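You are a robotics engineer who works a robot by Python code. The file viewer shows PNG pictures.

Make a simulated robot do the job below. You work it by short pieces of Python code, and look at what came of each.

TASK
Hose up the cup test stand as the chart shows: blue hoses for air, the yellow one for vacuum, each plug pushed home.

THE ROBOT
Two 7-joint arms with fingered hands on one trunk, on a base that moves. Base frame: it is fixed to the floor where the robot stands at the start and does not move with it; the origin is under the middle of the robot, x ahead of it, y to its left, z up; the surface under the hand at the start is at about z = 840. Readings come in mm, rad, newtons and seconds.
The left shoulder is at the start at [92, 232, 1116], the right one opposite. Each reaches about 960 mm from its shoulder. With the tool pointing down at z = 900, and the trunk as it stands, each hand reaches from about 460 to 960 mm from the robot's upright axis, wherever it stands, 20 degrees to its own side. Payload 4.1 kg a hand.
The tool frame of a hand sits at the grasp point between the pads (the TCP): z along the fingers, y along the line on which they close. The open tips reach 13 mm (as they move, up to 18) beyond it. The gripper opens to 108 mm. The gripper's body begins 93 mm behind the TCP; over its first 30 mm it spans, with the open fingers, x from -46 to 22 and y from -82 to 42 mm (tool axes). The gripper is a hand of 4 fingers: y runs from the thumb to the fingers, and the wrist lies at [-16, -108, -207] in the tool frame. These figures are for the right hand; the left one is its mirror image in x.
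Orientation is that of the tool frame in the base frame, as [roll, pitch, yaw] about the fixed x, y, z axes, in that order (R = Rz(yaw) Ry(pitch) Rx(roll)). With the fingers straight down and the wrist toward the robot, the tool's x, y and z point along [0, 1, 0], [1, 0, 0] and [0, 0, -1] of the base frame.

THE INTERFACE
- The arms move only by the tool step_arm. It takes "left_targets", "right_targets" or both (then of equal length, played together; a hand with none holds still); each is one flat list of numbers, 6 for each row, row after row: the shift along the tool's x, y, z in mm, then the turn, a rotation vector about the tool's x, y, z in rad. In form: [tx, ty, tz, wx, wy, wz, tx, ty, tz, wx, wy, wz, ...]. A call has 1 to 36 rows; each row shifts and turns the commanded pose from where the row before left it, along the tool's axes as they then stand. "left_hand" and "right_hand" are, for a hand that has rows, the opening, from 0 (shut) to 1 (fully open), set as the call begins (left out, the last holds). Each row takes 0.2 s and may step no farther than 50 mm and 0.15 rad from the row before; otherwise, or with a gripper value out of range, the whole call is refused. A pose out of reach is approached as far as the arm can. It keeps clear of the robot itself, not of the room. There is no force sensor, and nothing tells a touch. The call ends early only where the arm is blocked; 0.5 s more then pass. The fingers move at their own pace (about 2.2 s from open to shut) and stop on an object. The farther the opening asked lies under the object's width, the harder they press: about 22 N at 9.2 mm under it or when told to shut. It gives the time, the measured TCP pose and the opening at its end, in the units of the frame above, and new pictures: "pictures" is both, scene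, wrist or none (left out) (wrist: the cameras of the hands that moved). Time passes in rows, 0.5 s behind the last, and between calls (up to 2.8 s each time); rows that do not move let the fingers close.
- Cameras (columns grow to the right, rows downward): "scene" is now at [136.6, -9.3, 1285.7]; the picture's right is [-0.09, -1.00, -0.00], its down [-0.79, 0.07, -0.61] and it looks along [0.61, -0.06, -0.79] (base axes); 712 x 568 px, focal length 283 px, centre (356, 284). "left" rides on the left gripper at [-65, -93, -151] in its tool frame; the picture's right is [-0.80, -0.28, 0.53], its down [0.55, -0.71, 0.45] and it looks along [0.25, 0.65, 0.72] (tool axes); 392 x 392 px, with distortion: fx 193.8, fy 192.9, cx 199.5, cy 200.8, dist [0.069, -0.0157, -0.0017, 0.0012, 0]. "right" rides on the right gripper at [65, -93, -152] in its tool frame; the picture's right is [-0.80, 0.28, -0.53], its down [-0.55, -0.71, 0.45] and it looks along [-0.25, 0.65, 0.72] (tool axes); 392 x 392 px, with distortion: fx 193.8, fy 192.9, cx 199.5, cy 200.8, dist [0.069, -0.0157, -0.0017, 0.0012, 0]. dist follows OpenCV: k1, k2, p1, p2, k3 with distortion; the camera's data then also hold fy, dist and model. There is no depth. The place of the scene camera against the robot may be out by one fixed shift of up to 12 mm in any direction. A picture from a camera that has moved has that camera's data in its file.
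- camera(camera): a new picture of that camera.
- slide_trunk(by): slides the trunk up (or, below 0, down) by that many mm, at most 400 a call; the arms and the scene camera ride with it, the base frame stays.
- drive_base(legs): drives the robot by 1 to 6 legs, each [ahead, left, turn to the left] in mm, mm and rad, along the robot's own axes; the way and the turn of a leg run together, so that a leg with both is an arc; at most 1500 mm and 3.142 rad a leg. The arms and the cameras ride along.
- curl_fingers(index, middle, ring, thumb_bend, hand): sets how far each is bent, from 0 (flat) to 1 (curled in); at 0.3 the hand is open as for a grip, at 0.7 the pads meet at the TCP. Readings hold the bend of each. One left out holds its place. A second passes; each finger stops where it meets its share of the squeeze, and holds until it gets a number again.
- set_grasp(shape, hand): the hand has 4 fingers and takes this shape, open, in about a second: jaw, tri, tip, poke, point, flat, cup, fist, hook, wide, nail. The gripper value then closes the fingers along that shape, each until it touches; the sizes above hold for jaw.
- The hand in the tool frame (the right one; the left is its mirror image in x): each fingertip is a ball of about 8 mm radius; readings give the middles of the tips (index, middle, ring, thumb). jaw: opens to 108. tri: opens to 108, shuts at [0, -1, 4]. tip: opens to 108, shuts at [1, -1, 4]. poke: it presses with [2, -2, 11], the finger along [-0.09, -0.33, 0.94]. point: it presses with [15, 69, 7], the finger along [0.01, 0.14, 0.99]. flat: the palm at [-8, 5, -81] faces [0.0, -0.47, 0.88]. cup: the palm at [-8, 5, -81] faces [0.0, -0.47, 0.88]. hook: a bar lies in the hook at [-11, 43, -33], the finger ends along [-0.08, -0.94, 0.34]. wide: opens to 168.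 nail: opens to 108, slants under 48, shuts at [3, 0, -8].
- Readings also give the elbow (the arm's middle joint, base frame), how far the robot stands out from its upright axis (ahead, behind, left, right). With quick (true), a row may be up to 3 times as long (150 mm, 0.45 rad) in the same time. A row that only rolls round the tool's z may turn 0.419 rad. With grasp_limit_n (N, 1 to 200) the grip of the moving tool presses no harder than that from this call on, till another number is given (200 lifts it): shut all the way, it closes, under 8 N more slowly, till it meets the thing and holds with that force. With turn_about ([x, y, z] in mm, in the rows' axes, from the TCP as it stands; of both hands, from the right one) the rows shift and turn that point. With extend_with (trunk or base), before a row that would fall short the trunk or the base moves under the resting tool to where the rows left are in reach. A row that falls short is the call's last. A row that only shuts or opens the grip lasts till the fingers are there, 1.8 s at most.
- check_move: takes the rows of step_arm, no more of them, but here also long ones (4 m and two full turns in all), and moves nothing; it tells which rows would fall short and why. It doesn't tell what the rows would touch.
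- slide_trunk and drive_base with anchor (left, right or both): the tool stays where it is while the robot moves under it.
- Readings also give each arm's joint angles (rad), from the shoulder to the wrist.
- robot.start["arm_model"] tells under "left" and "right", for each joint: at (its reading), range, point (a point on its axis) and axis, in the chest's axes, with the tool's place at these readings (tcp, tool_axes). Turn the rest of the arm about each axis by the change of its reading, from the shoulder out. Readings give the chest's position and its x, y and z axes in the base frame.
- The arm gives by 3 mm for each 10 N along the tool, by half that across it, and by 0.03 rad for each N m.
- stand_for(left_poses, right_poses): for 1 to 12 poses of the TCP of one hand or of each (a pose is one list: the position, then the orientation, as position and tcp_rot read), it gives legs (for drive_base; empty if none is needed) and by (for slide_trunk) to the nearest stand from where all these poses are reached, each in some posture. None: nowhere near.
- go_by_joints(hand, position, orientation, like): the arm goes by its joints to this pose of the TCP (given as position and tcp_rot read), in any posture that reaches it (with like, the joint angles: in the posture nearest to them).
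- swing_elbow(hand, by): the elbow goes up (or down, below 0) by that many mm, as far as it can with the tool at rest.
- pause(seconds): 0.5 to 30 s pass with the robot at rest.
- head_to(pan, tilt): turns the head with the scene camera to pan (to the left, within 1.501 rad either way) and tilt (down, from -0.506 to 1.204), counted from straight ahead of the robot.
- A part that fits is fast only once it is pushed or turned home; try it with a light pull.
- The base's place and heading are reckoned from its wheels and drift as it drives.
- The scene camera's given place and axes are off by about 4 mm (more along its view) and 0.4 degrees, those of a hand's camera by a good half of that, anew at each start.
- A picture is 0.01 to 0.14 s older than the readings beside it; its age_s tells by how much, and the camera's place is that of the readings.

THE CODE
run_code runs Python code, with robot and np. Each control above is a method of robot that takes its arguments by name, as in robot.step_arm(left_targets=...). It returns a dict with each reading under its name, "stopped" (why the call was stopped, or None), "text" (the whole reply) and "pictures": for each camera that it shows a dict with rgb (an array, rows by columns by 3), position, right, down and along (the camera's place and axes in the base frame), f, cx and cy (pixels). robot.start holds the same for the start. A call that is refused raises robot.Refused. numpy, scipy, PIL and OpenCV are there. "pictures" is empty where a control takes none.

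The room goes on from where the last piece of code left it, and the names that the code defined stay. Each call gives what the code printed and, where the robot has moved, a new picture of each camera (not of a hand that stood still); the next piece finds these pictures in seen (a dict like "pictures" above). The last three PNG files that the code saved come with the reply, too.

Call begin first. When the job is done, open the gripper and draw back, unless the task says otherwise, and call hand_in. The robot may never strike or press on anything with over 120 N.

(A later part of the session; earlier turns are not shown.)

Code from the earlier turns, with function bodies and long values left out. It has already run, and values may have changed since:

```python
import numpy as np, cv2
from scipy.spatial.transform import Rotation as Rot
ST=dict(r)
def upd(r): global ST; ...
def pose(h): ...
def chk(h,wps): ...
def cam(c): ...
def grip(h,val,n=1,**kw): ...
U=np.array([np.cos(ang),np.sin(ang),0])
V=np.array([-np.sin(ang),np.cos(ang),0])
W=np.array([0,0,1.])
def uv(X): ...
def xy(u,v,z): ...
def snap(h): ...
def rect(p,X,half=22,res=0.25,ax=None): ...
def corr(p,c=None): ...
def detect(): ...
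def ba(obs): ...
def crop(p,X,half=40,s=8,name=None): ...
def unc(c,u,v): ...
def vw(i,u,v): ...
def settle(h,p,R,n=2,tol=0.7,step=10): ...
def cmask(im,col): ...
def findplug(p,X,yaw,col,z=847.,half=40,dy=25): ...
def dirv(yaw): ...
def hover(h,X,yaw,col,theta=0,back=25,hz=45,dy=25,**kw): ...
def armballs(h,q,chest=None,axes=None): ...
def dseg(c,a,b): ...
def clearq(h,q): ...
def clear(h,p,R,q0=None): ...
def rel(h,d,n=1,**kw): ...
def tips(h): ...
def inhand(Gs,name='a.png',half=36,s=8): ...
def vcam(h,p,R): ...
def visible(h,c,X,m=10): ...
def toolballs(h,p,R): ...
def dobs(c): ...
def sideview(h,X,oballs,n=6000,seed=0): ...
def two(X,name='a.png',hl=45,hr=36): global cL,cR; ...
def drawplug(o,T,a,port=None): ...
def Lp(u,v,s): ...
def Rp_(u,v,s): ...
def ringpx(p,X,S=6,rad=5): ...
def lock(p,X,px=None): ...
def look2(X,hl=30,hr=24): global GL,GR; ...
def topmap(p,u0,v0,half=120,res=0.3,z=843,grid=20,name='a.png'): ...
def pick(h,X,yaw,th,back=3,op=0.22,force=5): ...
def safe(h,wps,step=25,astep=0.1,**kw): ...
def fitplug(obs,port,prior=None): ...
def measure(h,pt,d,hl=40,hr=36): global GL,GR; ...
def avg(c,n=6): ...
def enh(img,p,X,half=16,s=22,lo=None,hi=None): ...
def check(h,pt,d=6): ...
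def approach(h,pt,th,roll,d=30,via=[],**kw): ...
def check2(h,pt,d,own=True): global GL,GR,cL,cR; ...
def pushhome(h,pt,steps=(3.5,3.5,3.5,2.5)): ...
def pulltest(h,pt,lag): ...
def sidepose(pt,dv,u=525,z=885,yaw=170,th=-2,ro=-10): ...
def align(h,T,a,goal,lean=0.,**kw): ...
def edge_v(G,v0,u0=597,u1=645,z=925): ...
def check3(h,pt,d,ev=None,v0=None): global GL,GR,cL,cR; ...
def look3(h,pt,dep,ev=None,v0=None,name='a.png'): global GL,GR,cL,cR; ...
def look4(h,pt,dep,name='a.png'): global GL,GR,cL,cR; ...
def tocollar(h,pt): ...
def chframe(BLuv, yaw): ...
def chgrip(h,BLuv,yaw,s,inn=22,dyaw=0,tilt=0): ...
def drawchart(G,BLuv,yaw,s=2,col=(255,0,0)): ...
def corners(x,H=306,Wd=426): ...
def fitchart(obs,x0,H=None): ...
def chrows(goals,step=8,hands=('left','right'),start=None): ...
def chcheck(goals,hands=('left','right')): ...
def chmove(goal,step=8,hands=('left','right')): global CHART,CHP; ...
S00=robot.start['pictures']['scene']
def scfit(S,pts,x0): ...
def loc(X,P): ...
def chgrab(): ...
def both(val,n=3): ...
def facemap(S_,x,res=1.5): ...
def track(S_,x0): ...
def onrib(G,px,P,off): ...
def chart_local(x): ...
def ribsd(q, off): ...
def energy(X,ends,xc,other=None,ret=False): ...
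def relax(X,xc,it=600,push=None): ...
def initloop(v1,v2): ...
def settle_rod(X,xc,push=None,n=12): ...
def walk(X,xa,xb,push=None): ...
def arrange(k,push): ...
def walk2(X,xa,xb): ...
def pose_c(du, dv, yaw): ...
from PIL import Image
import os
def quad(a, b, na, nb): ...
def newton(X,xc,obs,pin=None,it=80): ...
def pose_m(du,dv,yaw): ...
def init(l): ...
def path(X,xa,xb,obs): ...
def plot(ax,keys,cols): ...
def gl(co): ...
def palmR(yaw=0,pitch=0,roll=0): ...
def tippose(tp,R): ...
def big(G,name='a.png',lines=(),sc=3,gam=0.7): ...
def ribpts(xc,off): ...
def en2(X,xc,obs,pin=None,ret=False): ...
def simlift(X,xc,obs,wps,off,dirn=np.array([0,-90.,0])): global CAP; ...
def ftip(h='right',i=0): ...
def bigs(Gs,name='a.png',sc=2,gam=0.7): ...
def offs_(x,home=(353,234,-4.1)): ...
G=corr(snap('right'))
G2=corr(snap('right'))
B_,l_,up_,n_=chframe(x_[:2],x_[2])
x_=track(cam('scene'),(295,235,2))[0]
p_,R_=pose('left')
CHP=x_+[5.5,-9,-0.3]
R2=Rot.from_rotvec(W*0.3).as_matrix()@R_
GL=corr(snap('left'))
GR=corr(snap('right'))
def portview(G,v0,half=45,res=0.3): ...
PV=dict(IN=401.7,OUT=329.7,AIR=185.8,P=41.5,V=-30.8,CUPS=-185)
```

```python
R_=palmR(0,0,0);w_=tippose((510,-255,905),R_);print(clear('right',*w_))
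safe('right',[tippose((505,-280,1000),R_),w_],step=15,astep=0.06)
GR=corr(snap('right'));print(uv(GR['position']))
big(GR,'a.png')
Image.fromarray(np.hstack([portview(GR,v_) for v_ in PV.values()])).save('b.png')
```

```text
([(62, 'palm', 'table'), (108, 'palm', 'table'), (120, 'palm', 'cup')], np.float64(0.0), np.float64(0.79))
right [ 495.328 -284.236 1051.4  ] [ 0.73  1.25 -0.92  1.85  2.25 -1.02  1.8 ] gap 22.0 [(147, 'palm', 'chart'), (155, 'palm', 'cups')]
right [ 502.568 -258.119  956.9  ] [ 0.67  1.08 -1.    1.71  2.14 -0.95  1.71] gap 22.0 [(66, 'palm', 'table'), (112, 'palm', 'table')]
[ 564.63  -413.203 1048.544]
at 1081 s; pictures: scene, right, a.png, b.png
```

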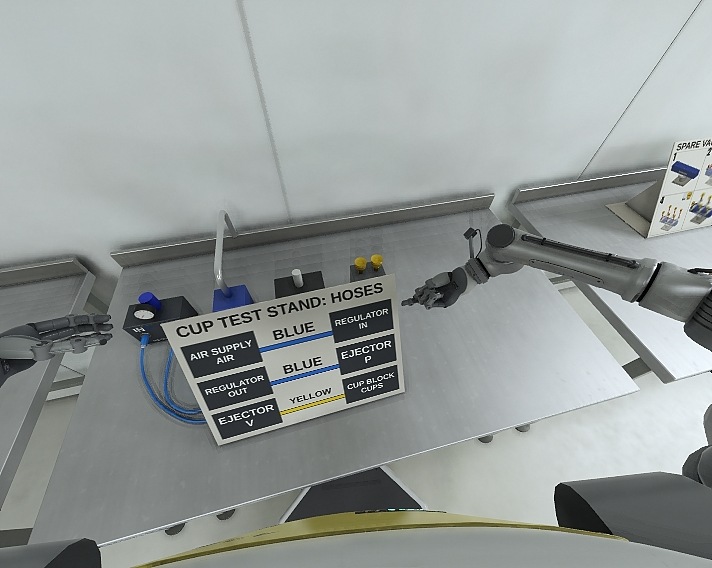

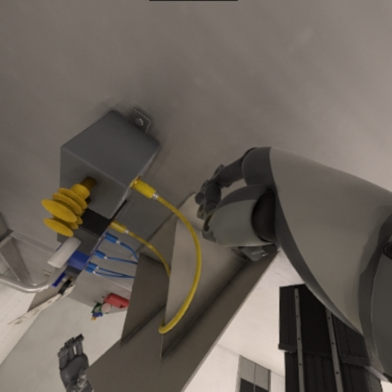

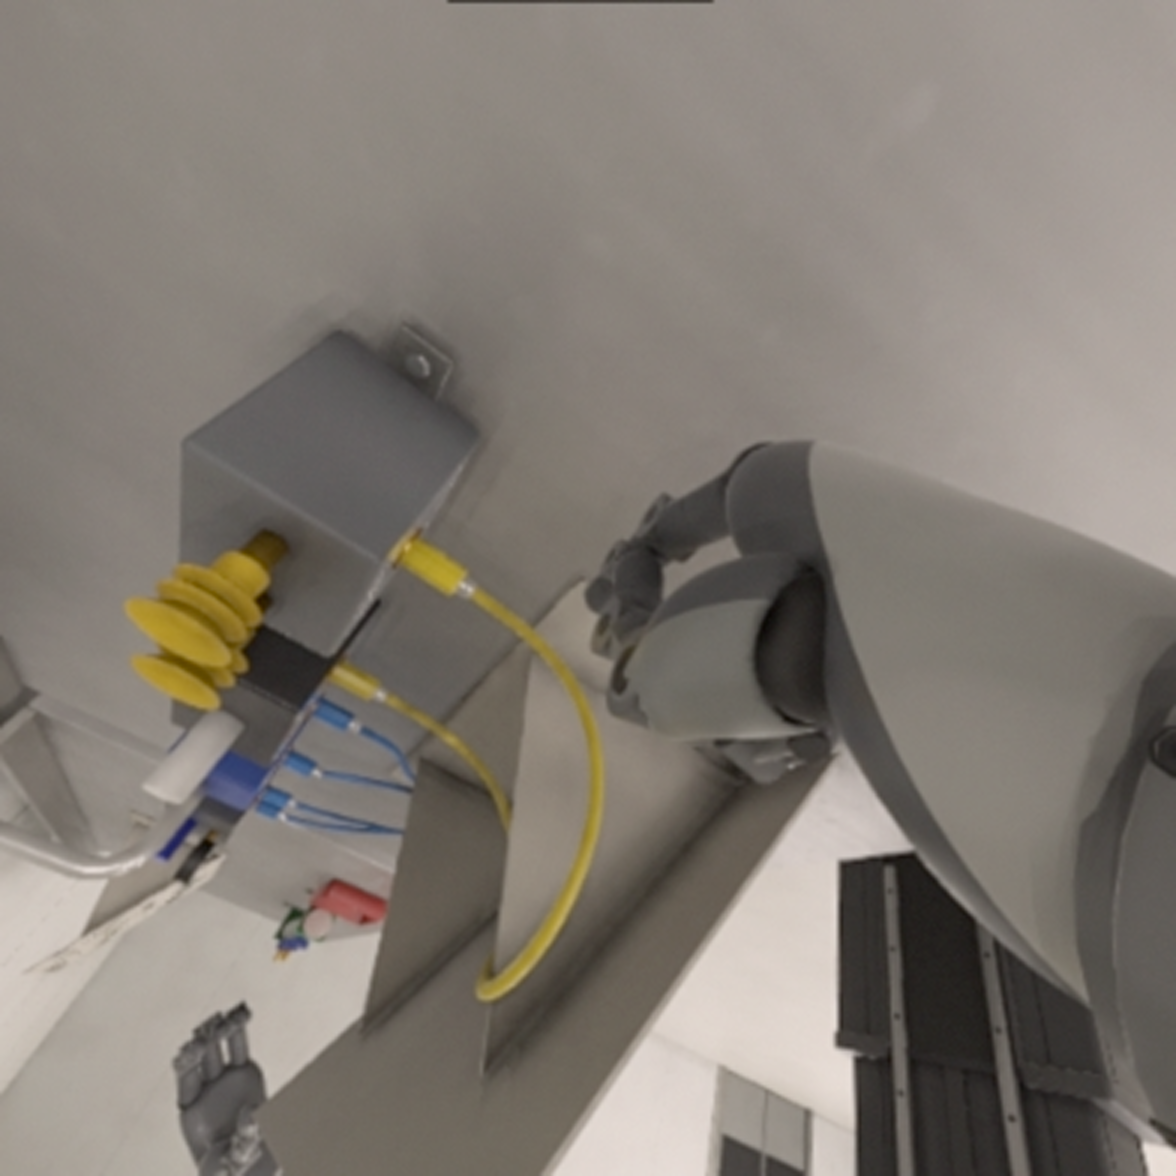

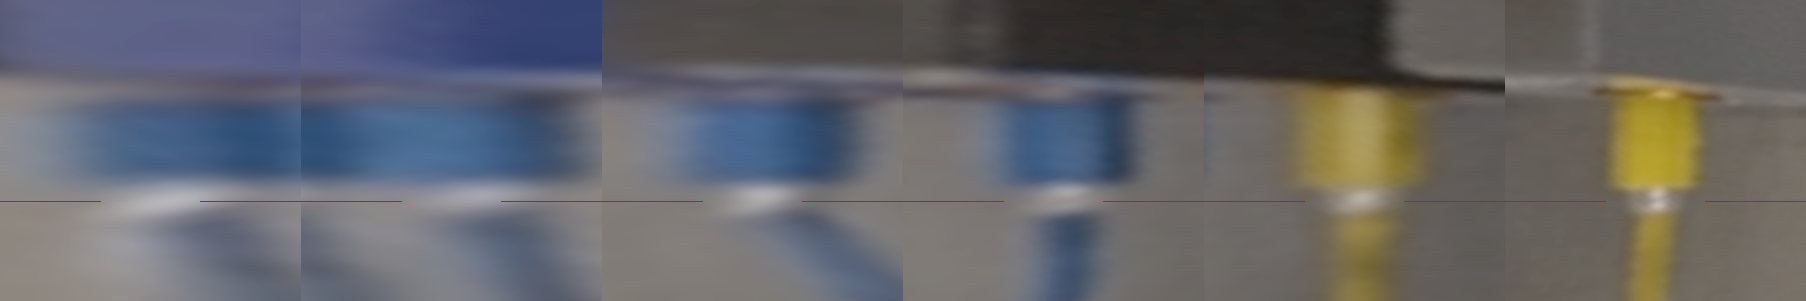

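```python
R_=palmR(0,0,-20);wr=[tippose((500,-310,960),palmR(0,0,0)),tippose((470,-400,1100),R_)]
print(chk('right',wr)[:80].replace('\n',' '))
safe('right',wr,step=20,astep=0.06)
upd(robot.set_grasp(shape='jaw',hand='right'))
p_,R_=pose('left');wl=[(p_+xy(10,50,70),R_)];t_=chk('left',wl);print(t_[:100].replace('\n',' '))
if t_.startswith('every'):safe('left',wl,step=12)
both(1.0,n=8);upd(robot.pause(seconds=10))
S1=cam('scene');x_=track(S1,(295,235,2))[0]
print(x_,'corrected',offs_(x_+[5.5,-9,-0.3]),'raw',offs_(x_,(354.8,238.7,-4.3)))
print(tips('left'));print(tips('right'))
ims=[]
for S_ in(S00,S1):
    topmap(S_,420,100,half=400,res=1.0,grid=50,name='t.png');ims.append(np.array(Image.open('t.png')))
Image.fromarray(np.hstack(ims)).save('a.png');os.remove('t.png')
```

```text
every row is in reach right fingertips at the last pose, as now bent (base frame
right [ 491.186 -314.658 1010.8  ] [ 0.66  1.22 -0.92  1.74  2.25 -1.05  1.68] gap 22.0 [(120, 'palm', 'table'), (166, 'palm', 'table')]
right [ 445.165 -404.745 1145.   ] [ 0.48  1.58 -0.62  1.86  2.53 -1.04  1.3 ] gap 22.0 [(252, 'palm', 'table'), (264, 'palm', 'chart')]
every row is in reach left fingertips at the last pose, as now bent (base frame): [[446.0, 466.0, 11
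left [ 476.457  383.083 1167.9  ] [ 0.54  2.22 -1.18  2.13 -2.66 -0.35 -0.22] gap 57.9 [(218, 'palm', 'chart'), (219, 'palm', 'gauge')]
[298.9 236.7   1.6] corrected [([-29.0, -7.0], 29.6), ([-29.0, -2.0], 28.8), ([-29.0, 2.0], 28.7)] raw [([-34.0, -3.0], 34.4), ([-34.0, 2.0], 34.3), ([-34.0, 7.0], 34.8)]
[ 476.669  383.152 1167.6  ] gap 105.8 idx [-8.9, 60.7, 3.9] mid [9.5, 61.9, 3.8] th [7.2, -61.0, 2.3]
[ 445.348 -404.874 1145.   ] gap 104.4 idx [8.9, 60.7, 4.7] mid [-10.2, 62.3, 5.0] th [-6.8, -61.2, 1.6]
at 1100 s; pictures: scene, right, left, a.png
```

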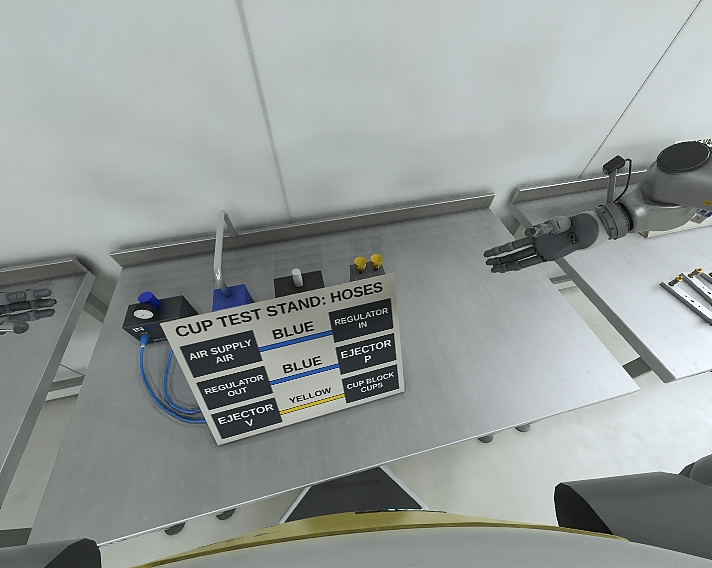

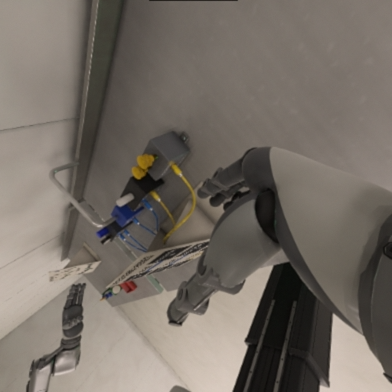

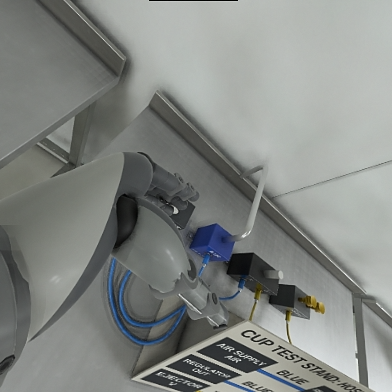

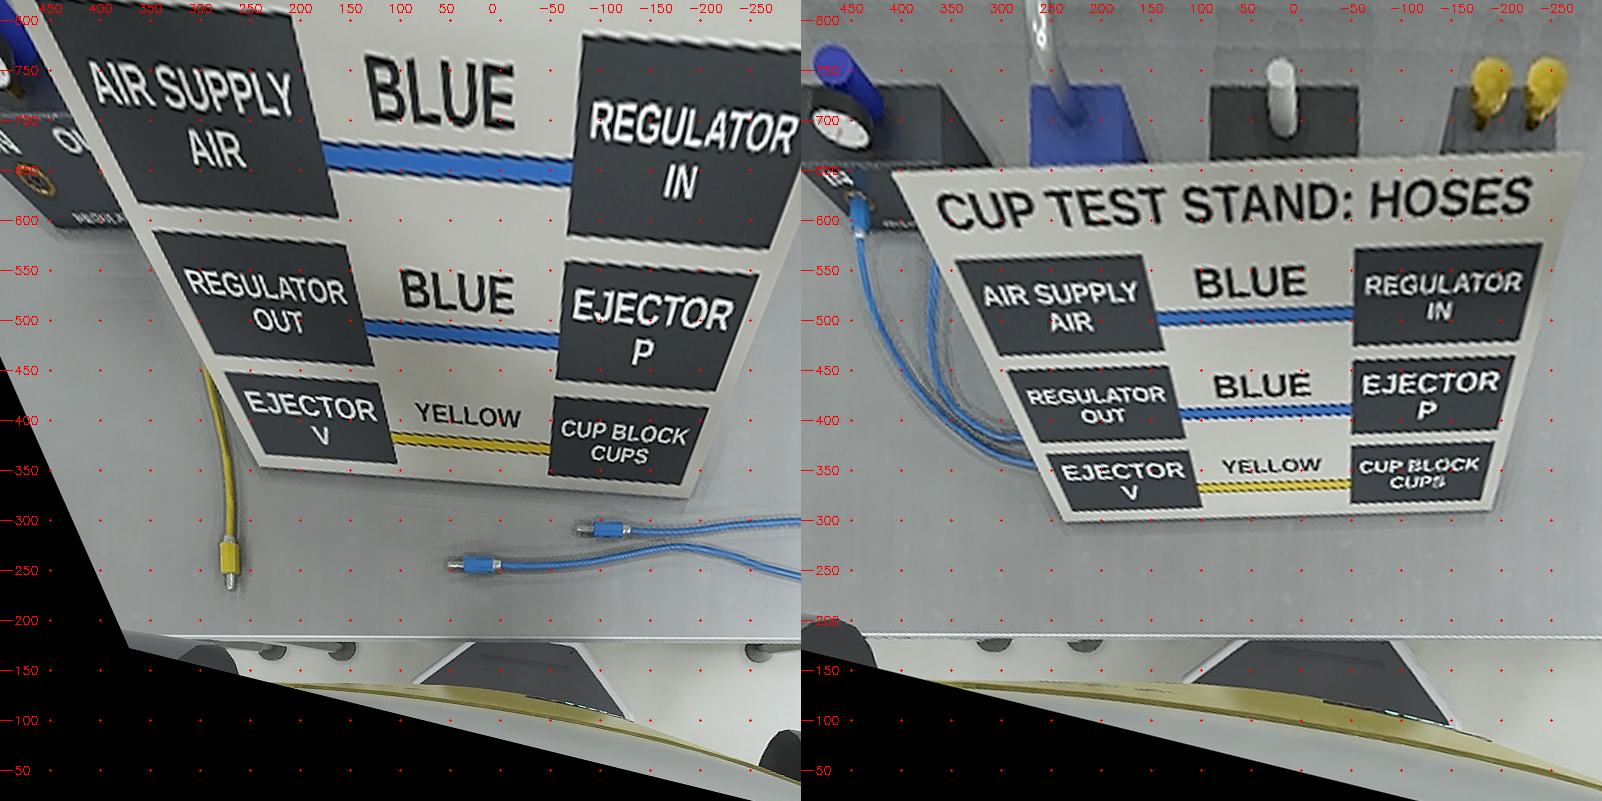

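```python
CHP=x_+[5.5,-9,-0.3];CHART={k_:uv(v_) for k_,v_ in corners(CHP).items()}
pl,Rl=chgrip('left',CHP[:2],CHP[2],245,inn=26,tilt=22);print(uv(pl),uv(Rl[:,2]).round(2))
p_,R_=pose('left');wl=[(p_-xy(10,50,70),R_),(pl-60*Rl[:,2],Rl)]
t_=chk('left',wl+[(pl,Rl),(pl+16*U,Rl)]);print(t_[:300].replace('\n',' '))
if t_.startswith('every'):
    grip('left',0.55,n=4);safe('left',wl,step=12,astep=0.04)
    G=corr(snap('left'));B_,l_,up_,n_=chframe(CHP[:2],CHP[2])
    big(G,lines=[(np.array([uv(B_+s_*up_) for s_ in range(0,300,15)]),(0,255,0)),([uv(pl)],(255,0,0))])
```

```text
[ 426.265  204.459 1055.909] [-0.16 -0.93 -0.33]
left hand would fall short: row 3, 4 (row 3: joint 1 at its end (1 is at the shoulder); short by 28.0 mm and 0.0 rad; another posture of the arm reaches the last pose; with extend_with the robot looks for a place from which the rows are in reach) left fingertips at the last pose, as now bent (base f
at 1100 s; pictures: scene
```

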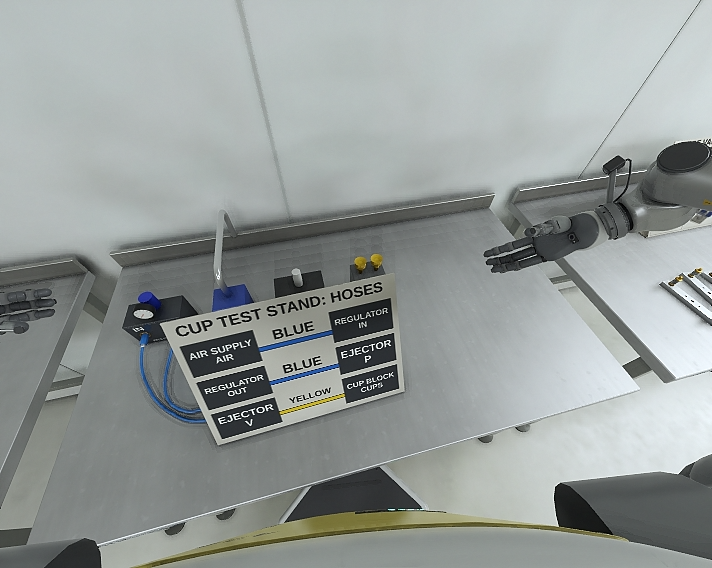

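```python
p_,R_=pose('left')
for dy_,ti_ in[(7,25),(12,25),(17,25),(12,35),(20,35)]:
    pl,Rl=chgrip('left',CHP[:2],CHP[2],245,inn=26,tilt=ti_,dyaw=dy_)
    wl=[(p_-xy(10,50,70),R_),(pl-60*Rl[:,2],Rl)]
    t_=chk('left',wl+[(pl,Rl),(pl+16*U,Rl)]);print(dy_,ti_,uv(Rl[:,2]).round(2),t_[:150].replace('\n',' '))
```

```text
7 25 [-0.07 -0.93 -0.37] left hand would fall short: row 3, 4 (row 3: joint 1, 2 at its end (1 is at the shoulder); short by 10.0 mm and 0.0 rad; another posture of the arm re
12 25 [ 0.01 -0.93 -0.37] every row is in reach left fingertips at the last pose, as now bent (base frame): [[461.0, 283.0, 1032.0], [451.0, 287.0, 1017.0], [441.0, 295.0, 1005
17 25 [ 0.09 -0.93 -0.37] every row is in reach left fingertips at the last pose, as now bent (base frame): [[460.0, 287.0, 1032.0], [449.0, 291.0, 1017.0], [439.0, 298.0, 1005
12 35 [-0.08 -0.86 -0.5 ] every row is in reach left fingertips at the last pose, as now bent (base frame): [[461.0, 281.0, 1031.0], [451.0, 289.0, 1017.0], [441.0, 299.0, 1007
20 35 [ 0.04 -0.86 -0.5 ] every row is in reach left fingertips at the last pose, as now bent (base frame): [[459.0, 289.0, 1031.0], [448.0, 295.0, 1017.0], [436.0, 304.0, 1007
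at 1100 s; pictures: scene
```

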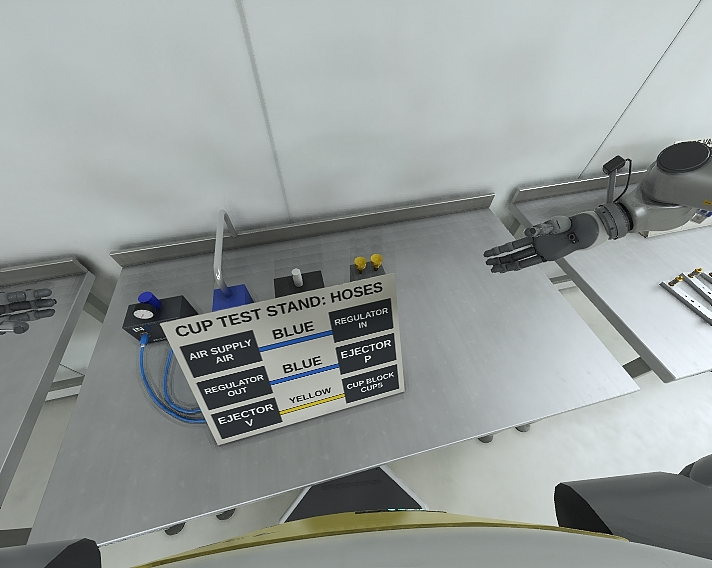

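```python
pl,Rl=chgrip('left',CHP[:2],CHP[2],240,inn=26,tilt=25,dyaw=12)
grip('left',0.55,n=4);safe('left',[(p_-xy(10,50,70),R_),(pl-60*Rl[:,2],Rl)],step=12,astep=0.04)
print(uv(pl-60*Rl[:,2]),chk('left',[(pl,Rl),(pl+16*U,Rl)])[:100])
G=corr(snap('left'));B_,l_,up_,n_=chframe(CHP[:2],CHP[2])
big(G,lines=[(np.array([uv(B_+s_*up_) for s_ in range(0,300,15)]),(0,255,0)),([uv(pl)],(255,0,0))])
```

```text
left [ 466.994  334.65  1097.5  ] [ 0.71  2.04 -1.48  2.15 -2.26 -0.24 -0.78] gap 59.5 [(158, 'palm', 'chart'), (160, 'palm', 'gauge')]
left [ 423.407  260.174 1074.7  ] [ 0.67  1.93 -1.42  2.25 -2.43 -0.19 -0.78] gap 59.5 [(86, 'palm', 'chart'), (112, 'palm', 'chart')]
[ 423.358  260.169 1073.681] every row is in reach
left fingertips at the last pose, as now bent (base frame): [[440.0, 274.0, 10
at 1107 s; pictures: scene, left, a.png
```

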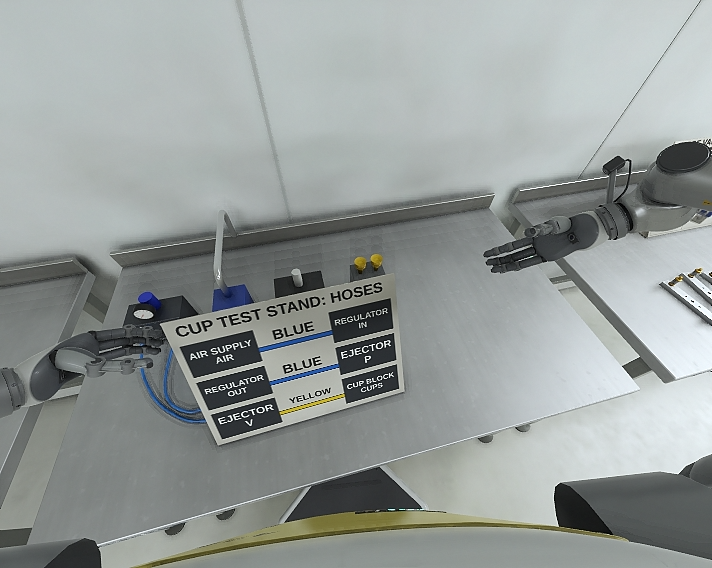

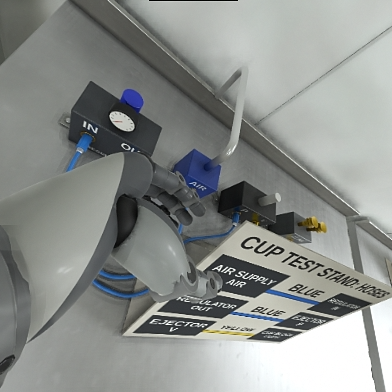

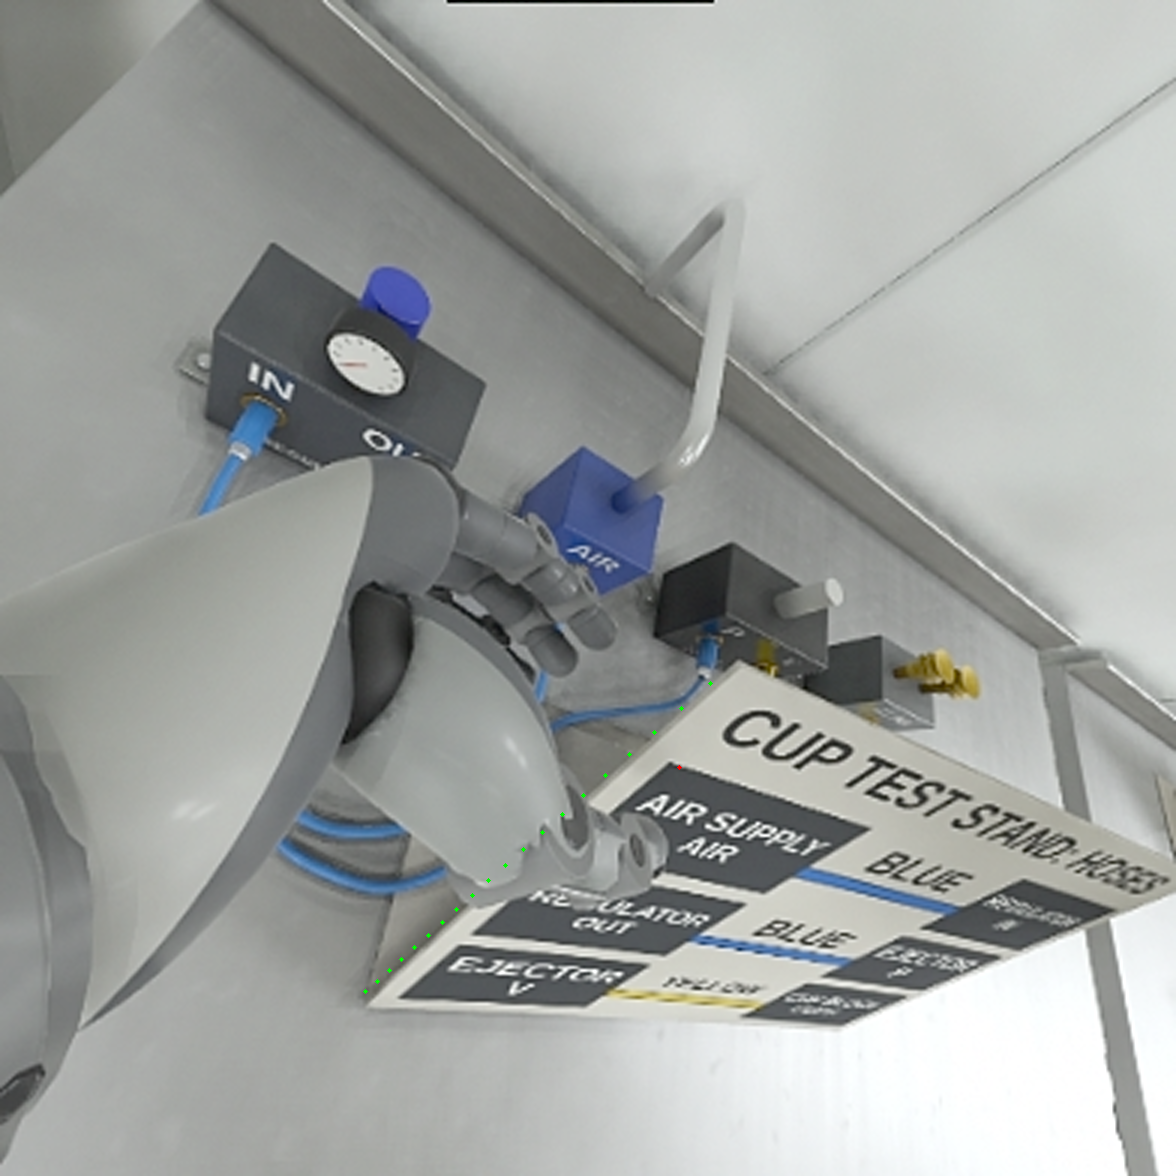

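```python
safe('left',[(pl,Rl)],step=8)
upd(robot.step_arm(left_targets=[0.]*6*8,left_hand=0.0,grasp_limit_n=12));print(tips('left'),track(cam('scene'),(298,236,1.5)))
safe('left',[(pl+15*U,Rl)],step=2.5);print(track(cam('scene'),(312,236,0)))
for val in(0.06,0.14,0.3):
    grip('left',val,n=5);upd(robot.pause(seconds=1.5));x_=track(cam('scene'),(312,236,0))[0];print(val,x_,offs_(x_,(354.8,238.7,-4.3)))
big(corr(snap('right')))
```

```text
left [ 421.712  203.502 1052.6  ] [ 0.48  1.77 -1.34  2.24 -1.65 -0.18 -1.68] gap 59.5 [(30, 'palm', 'chart'), (58, 'palm', 'chart')]
[ 422.003  204.773 1052.6  ] gap 0.2 idx [-8.1, 2.5, 2.1] mid [10.3, 3.4, 4.1] th [-0.1, -12.0, 2.8] (array([297.5, 237.2,   0.4]), np.float64(0.011))
left [ 437.243  203.911 1051.5  ] [ 0.55  1.75 -1.34  2.21 -1.78 -0.13 -1.5 ] gap 0.2 [(29, 'palm', 'chart'), (51, 'palm', 'chart')]
(array([313.8, 241. ,  -1.6]), np.float64(0.012))
0.06 [313.5 241.   -1.6] [([-31.0, 2.0], 31.5), ([-31.0, 4.0], 31.6), ([-31.0, 6.0], 31.8)]
0.14 [311.1 240.5  -1.5] [([-33.0, 1.0], 33.5), ([-33.0, 4.0], 33.5), ([-33.0, 6.0], 33.7)]
0.3 [311.2 240.5  -1.5] [([-33.0, 1.0], 33.4), ([-33.0, 4.0], 33.4), ([-33.0, 6.0], 33.6)]
at 1124 s; pictures: scene, left, a.png
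```

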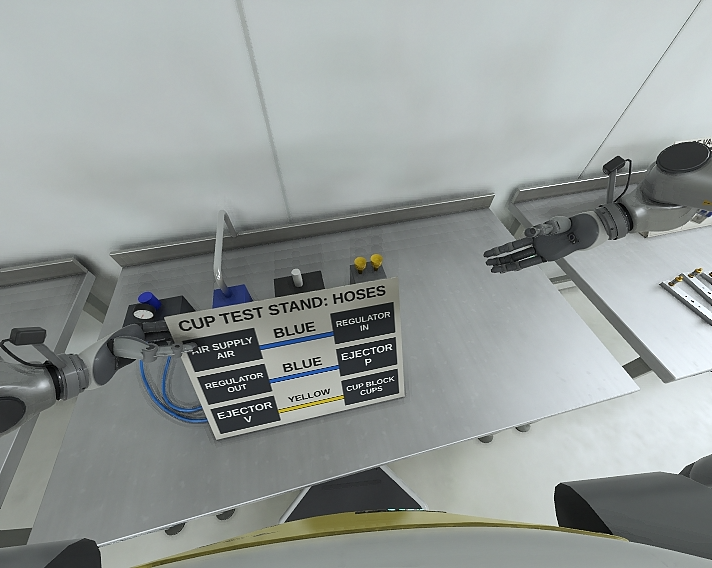

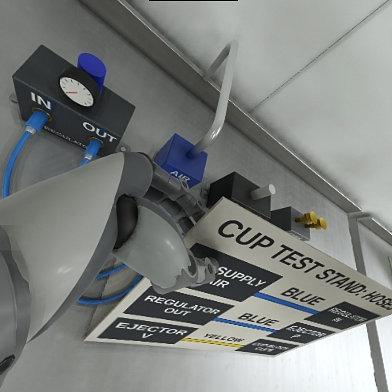

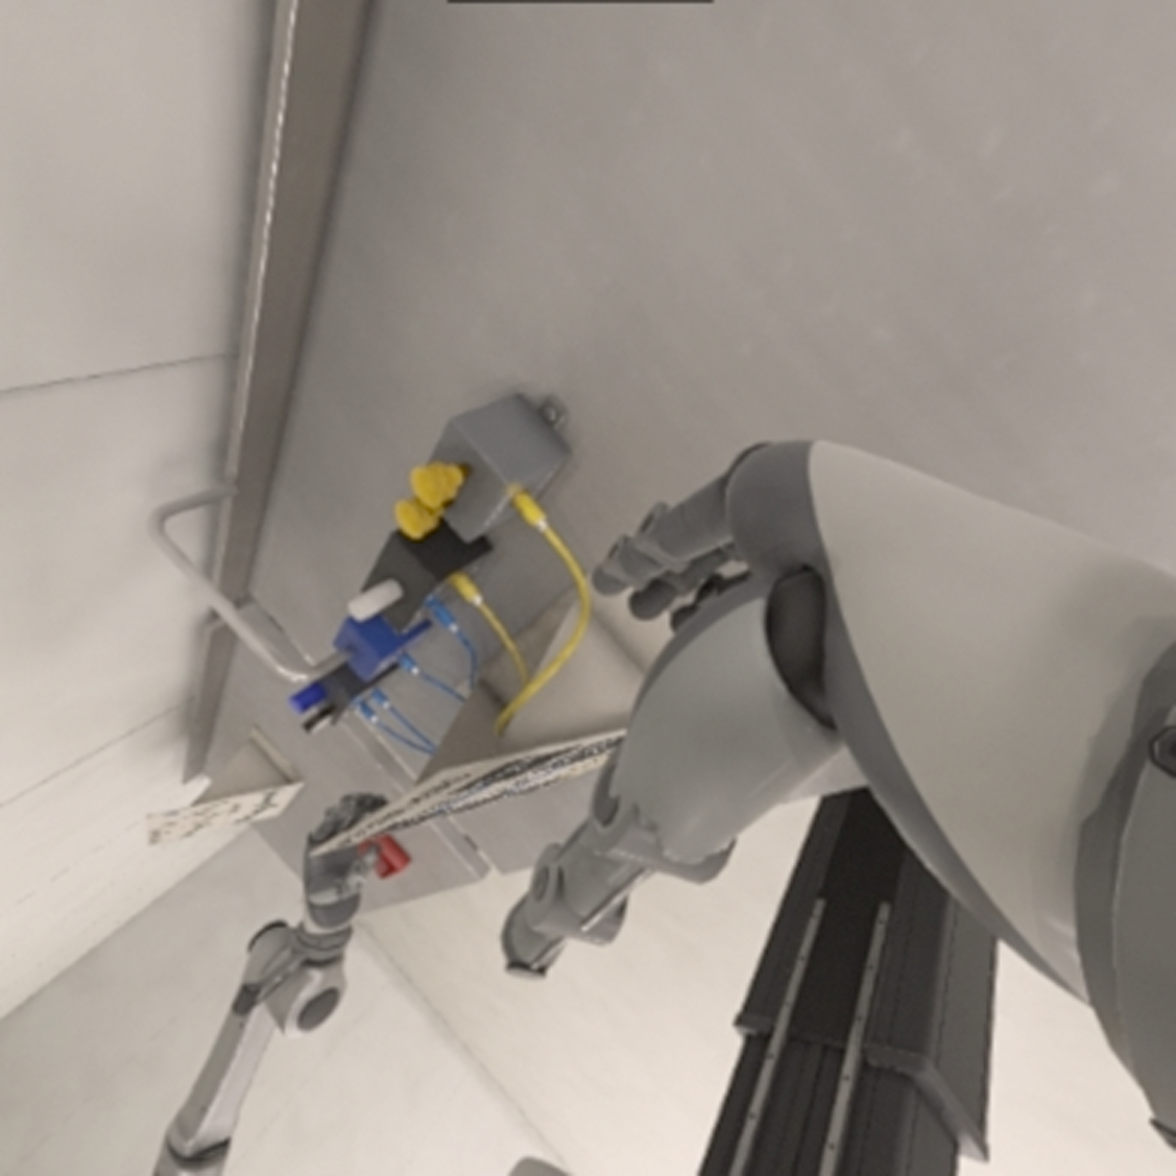

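```python
CHP=x_+[5.5,-9,-0.3];CHART={k_:uv(v_) for k_,v_ in corners(CHP).items()}
grip('left',0.55,n=4);p_,R_=pose('left');R2=Rot.from_rotvec(W*0.2).as_matrix()@R_
wl=[(p_-65*R_[:,2],R_),(xy(470,335,1098),R2),(xy(480,385,1168),R2)]
t_=chk('left',wl);print(t_[:120].replace('\n',' '))
safe('left',wl if t_.startswith('every') else wl[:1],step=9,astep=0.04)
both(1.0,n=6);print(track(cam('scene'),(312,236,0)))
upd(robot.pause(seconds=30));x_=track(cam('scene'),(312,236,0))[0];print(x_,offs_(x_,(354.8,238.7,-4.3)))
print(tips('left'));print(tips('right'))
GL=corr(snap('left'));GR=corr(snap('right'));bigs([GL,GR])
Image.fromarray(np.hstack([portview(GR,v_) for v_ in PV.values()])).save('b.png')
```

```text
every row is in reach left fingertips at the last pose, as now bent (base frame): [[452.0, 465.0, 1154.0], [441.0, 467.0
left [ 440.008  266.389 1075.5  ] [ 0.93  1.92 -1.61  2.25 -2.7  -0.15 -0.48] gap 57.4 [(94, 'palm', 'chart'), (118, 'palm', 'chart')]
left [ 469.76   331.506 1098.2  ] [ 0.89  2.03 -1.58  2.18 -2.63 -0.19 -0.41] gap 57.4 [(154, 'palm', 'gauge'), (162, 'palm', 'chart')]
left [ 477.701  387.346 1167.1  ] [ 0.36  2.22 -1.03  2.08 -2.62 -0.43 -0.26] gap 57.4 [(217, 'palm', 'gauge'), (225, 'palm', 'chart')]
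(array([311.1, 240.5,  -1.5]), np.float64(0.01))
[311.1 240.5  -1.5] [([-33.0, 1.0], 33.5), ([-33.0, 4.0], 33.5), ([-33.0, 6.0], 33.7)]
[ 478.239  387.569 1167.2  ] gap 103.9 idx [-8.7, 61.6, 3.9] mid [8.8, 61.3, 3.3] th [6.5, -61.4, 2.1]
[ 445.348 -404.874 1145.   ] gap 104.4 idx [8.9, 60.7, 4.7] mid [-10.2, 62.3, 5.0] th [-6.8, -61.2, 1.6]
at 1164 s; pictures: scene, left, a.png, b.png
```

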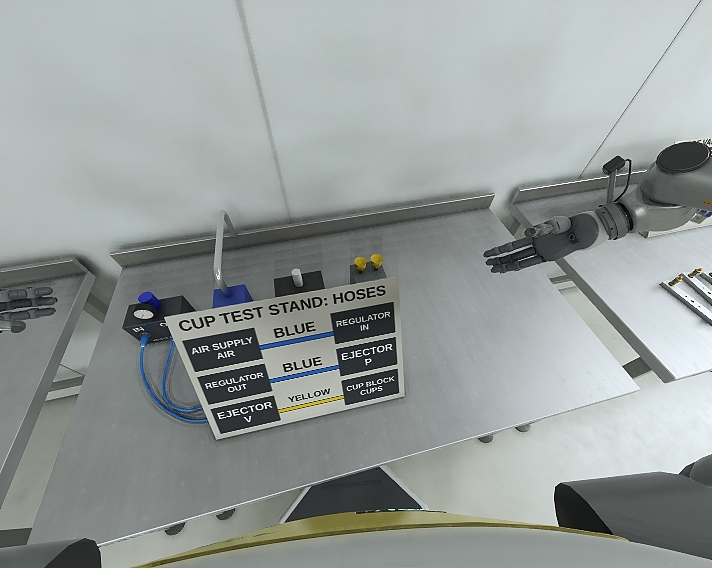

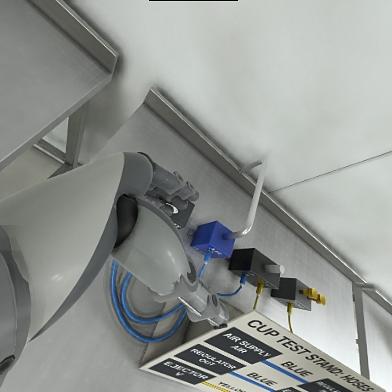

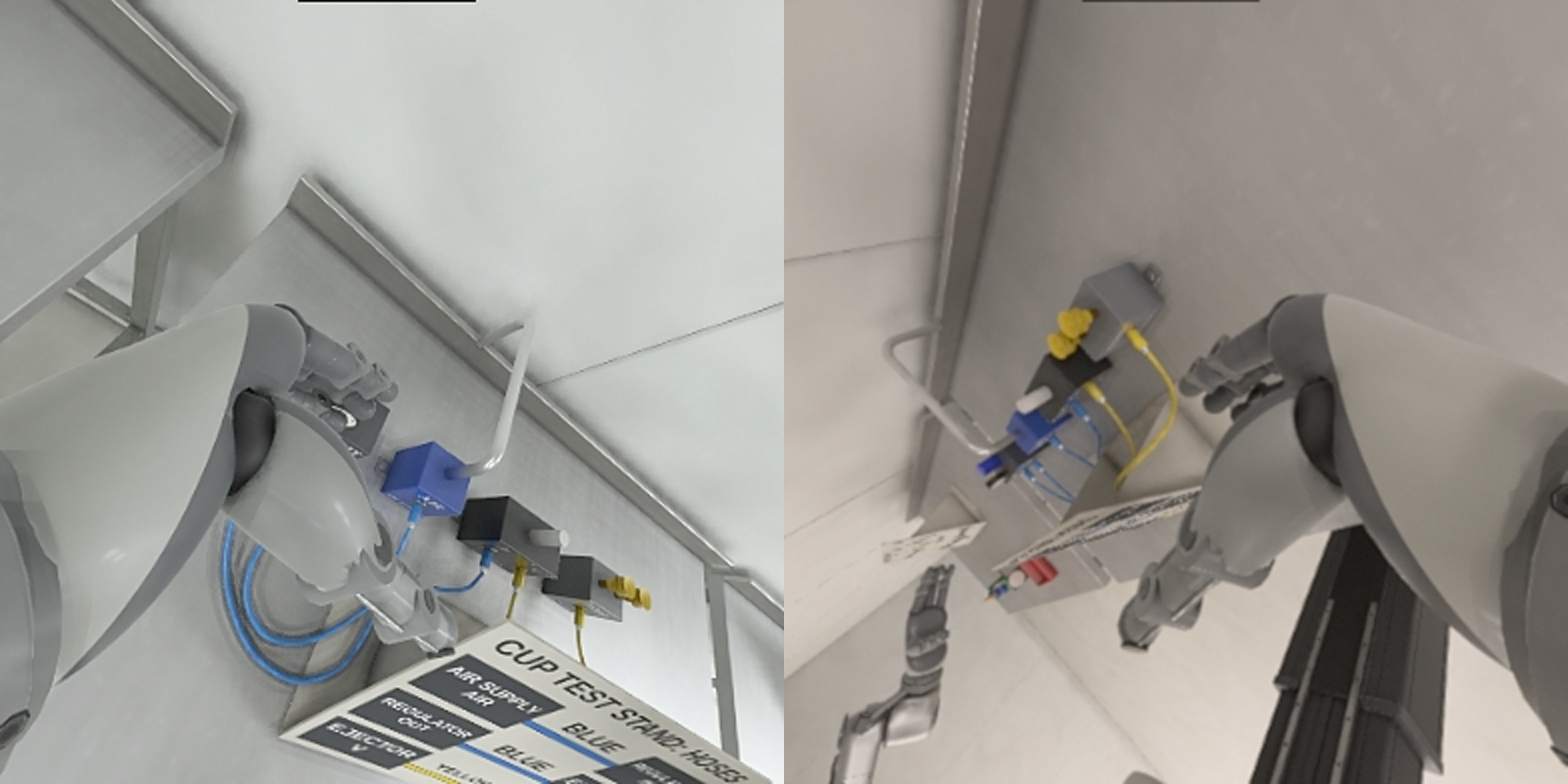

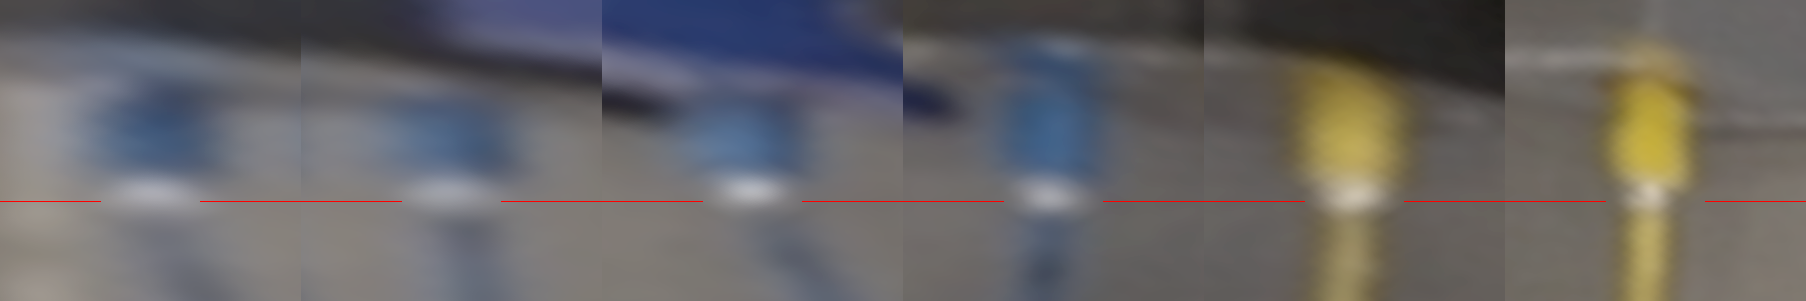

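Request:
hand_in()

```text
Handed in.
```

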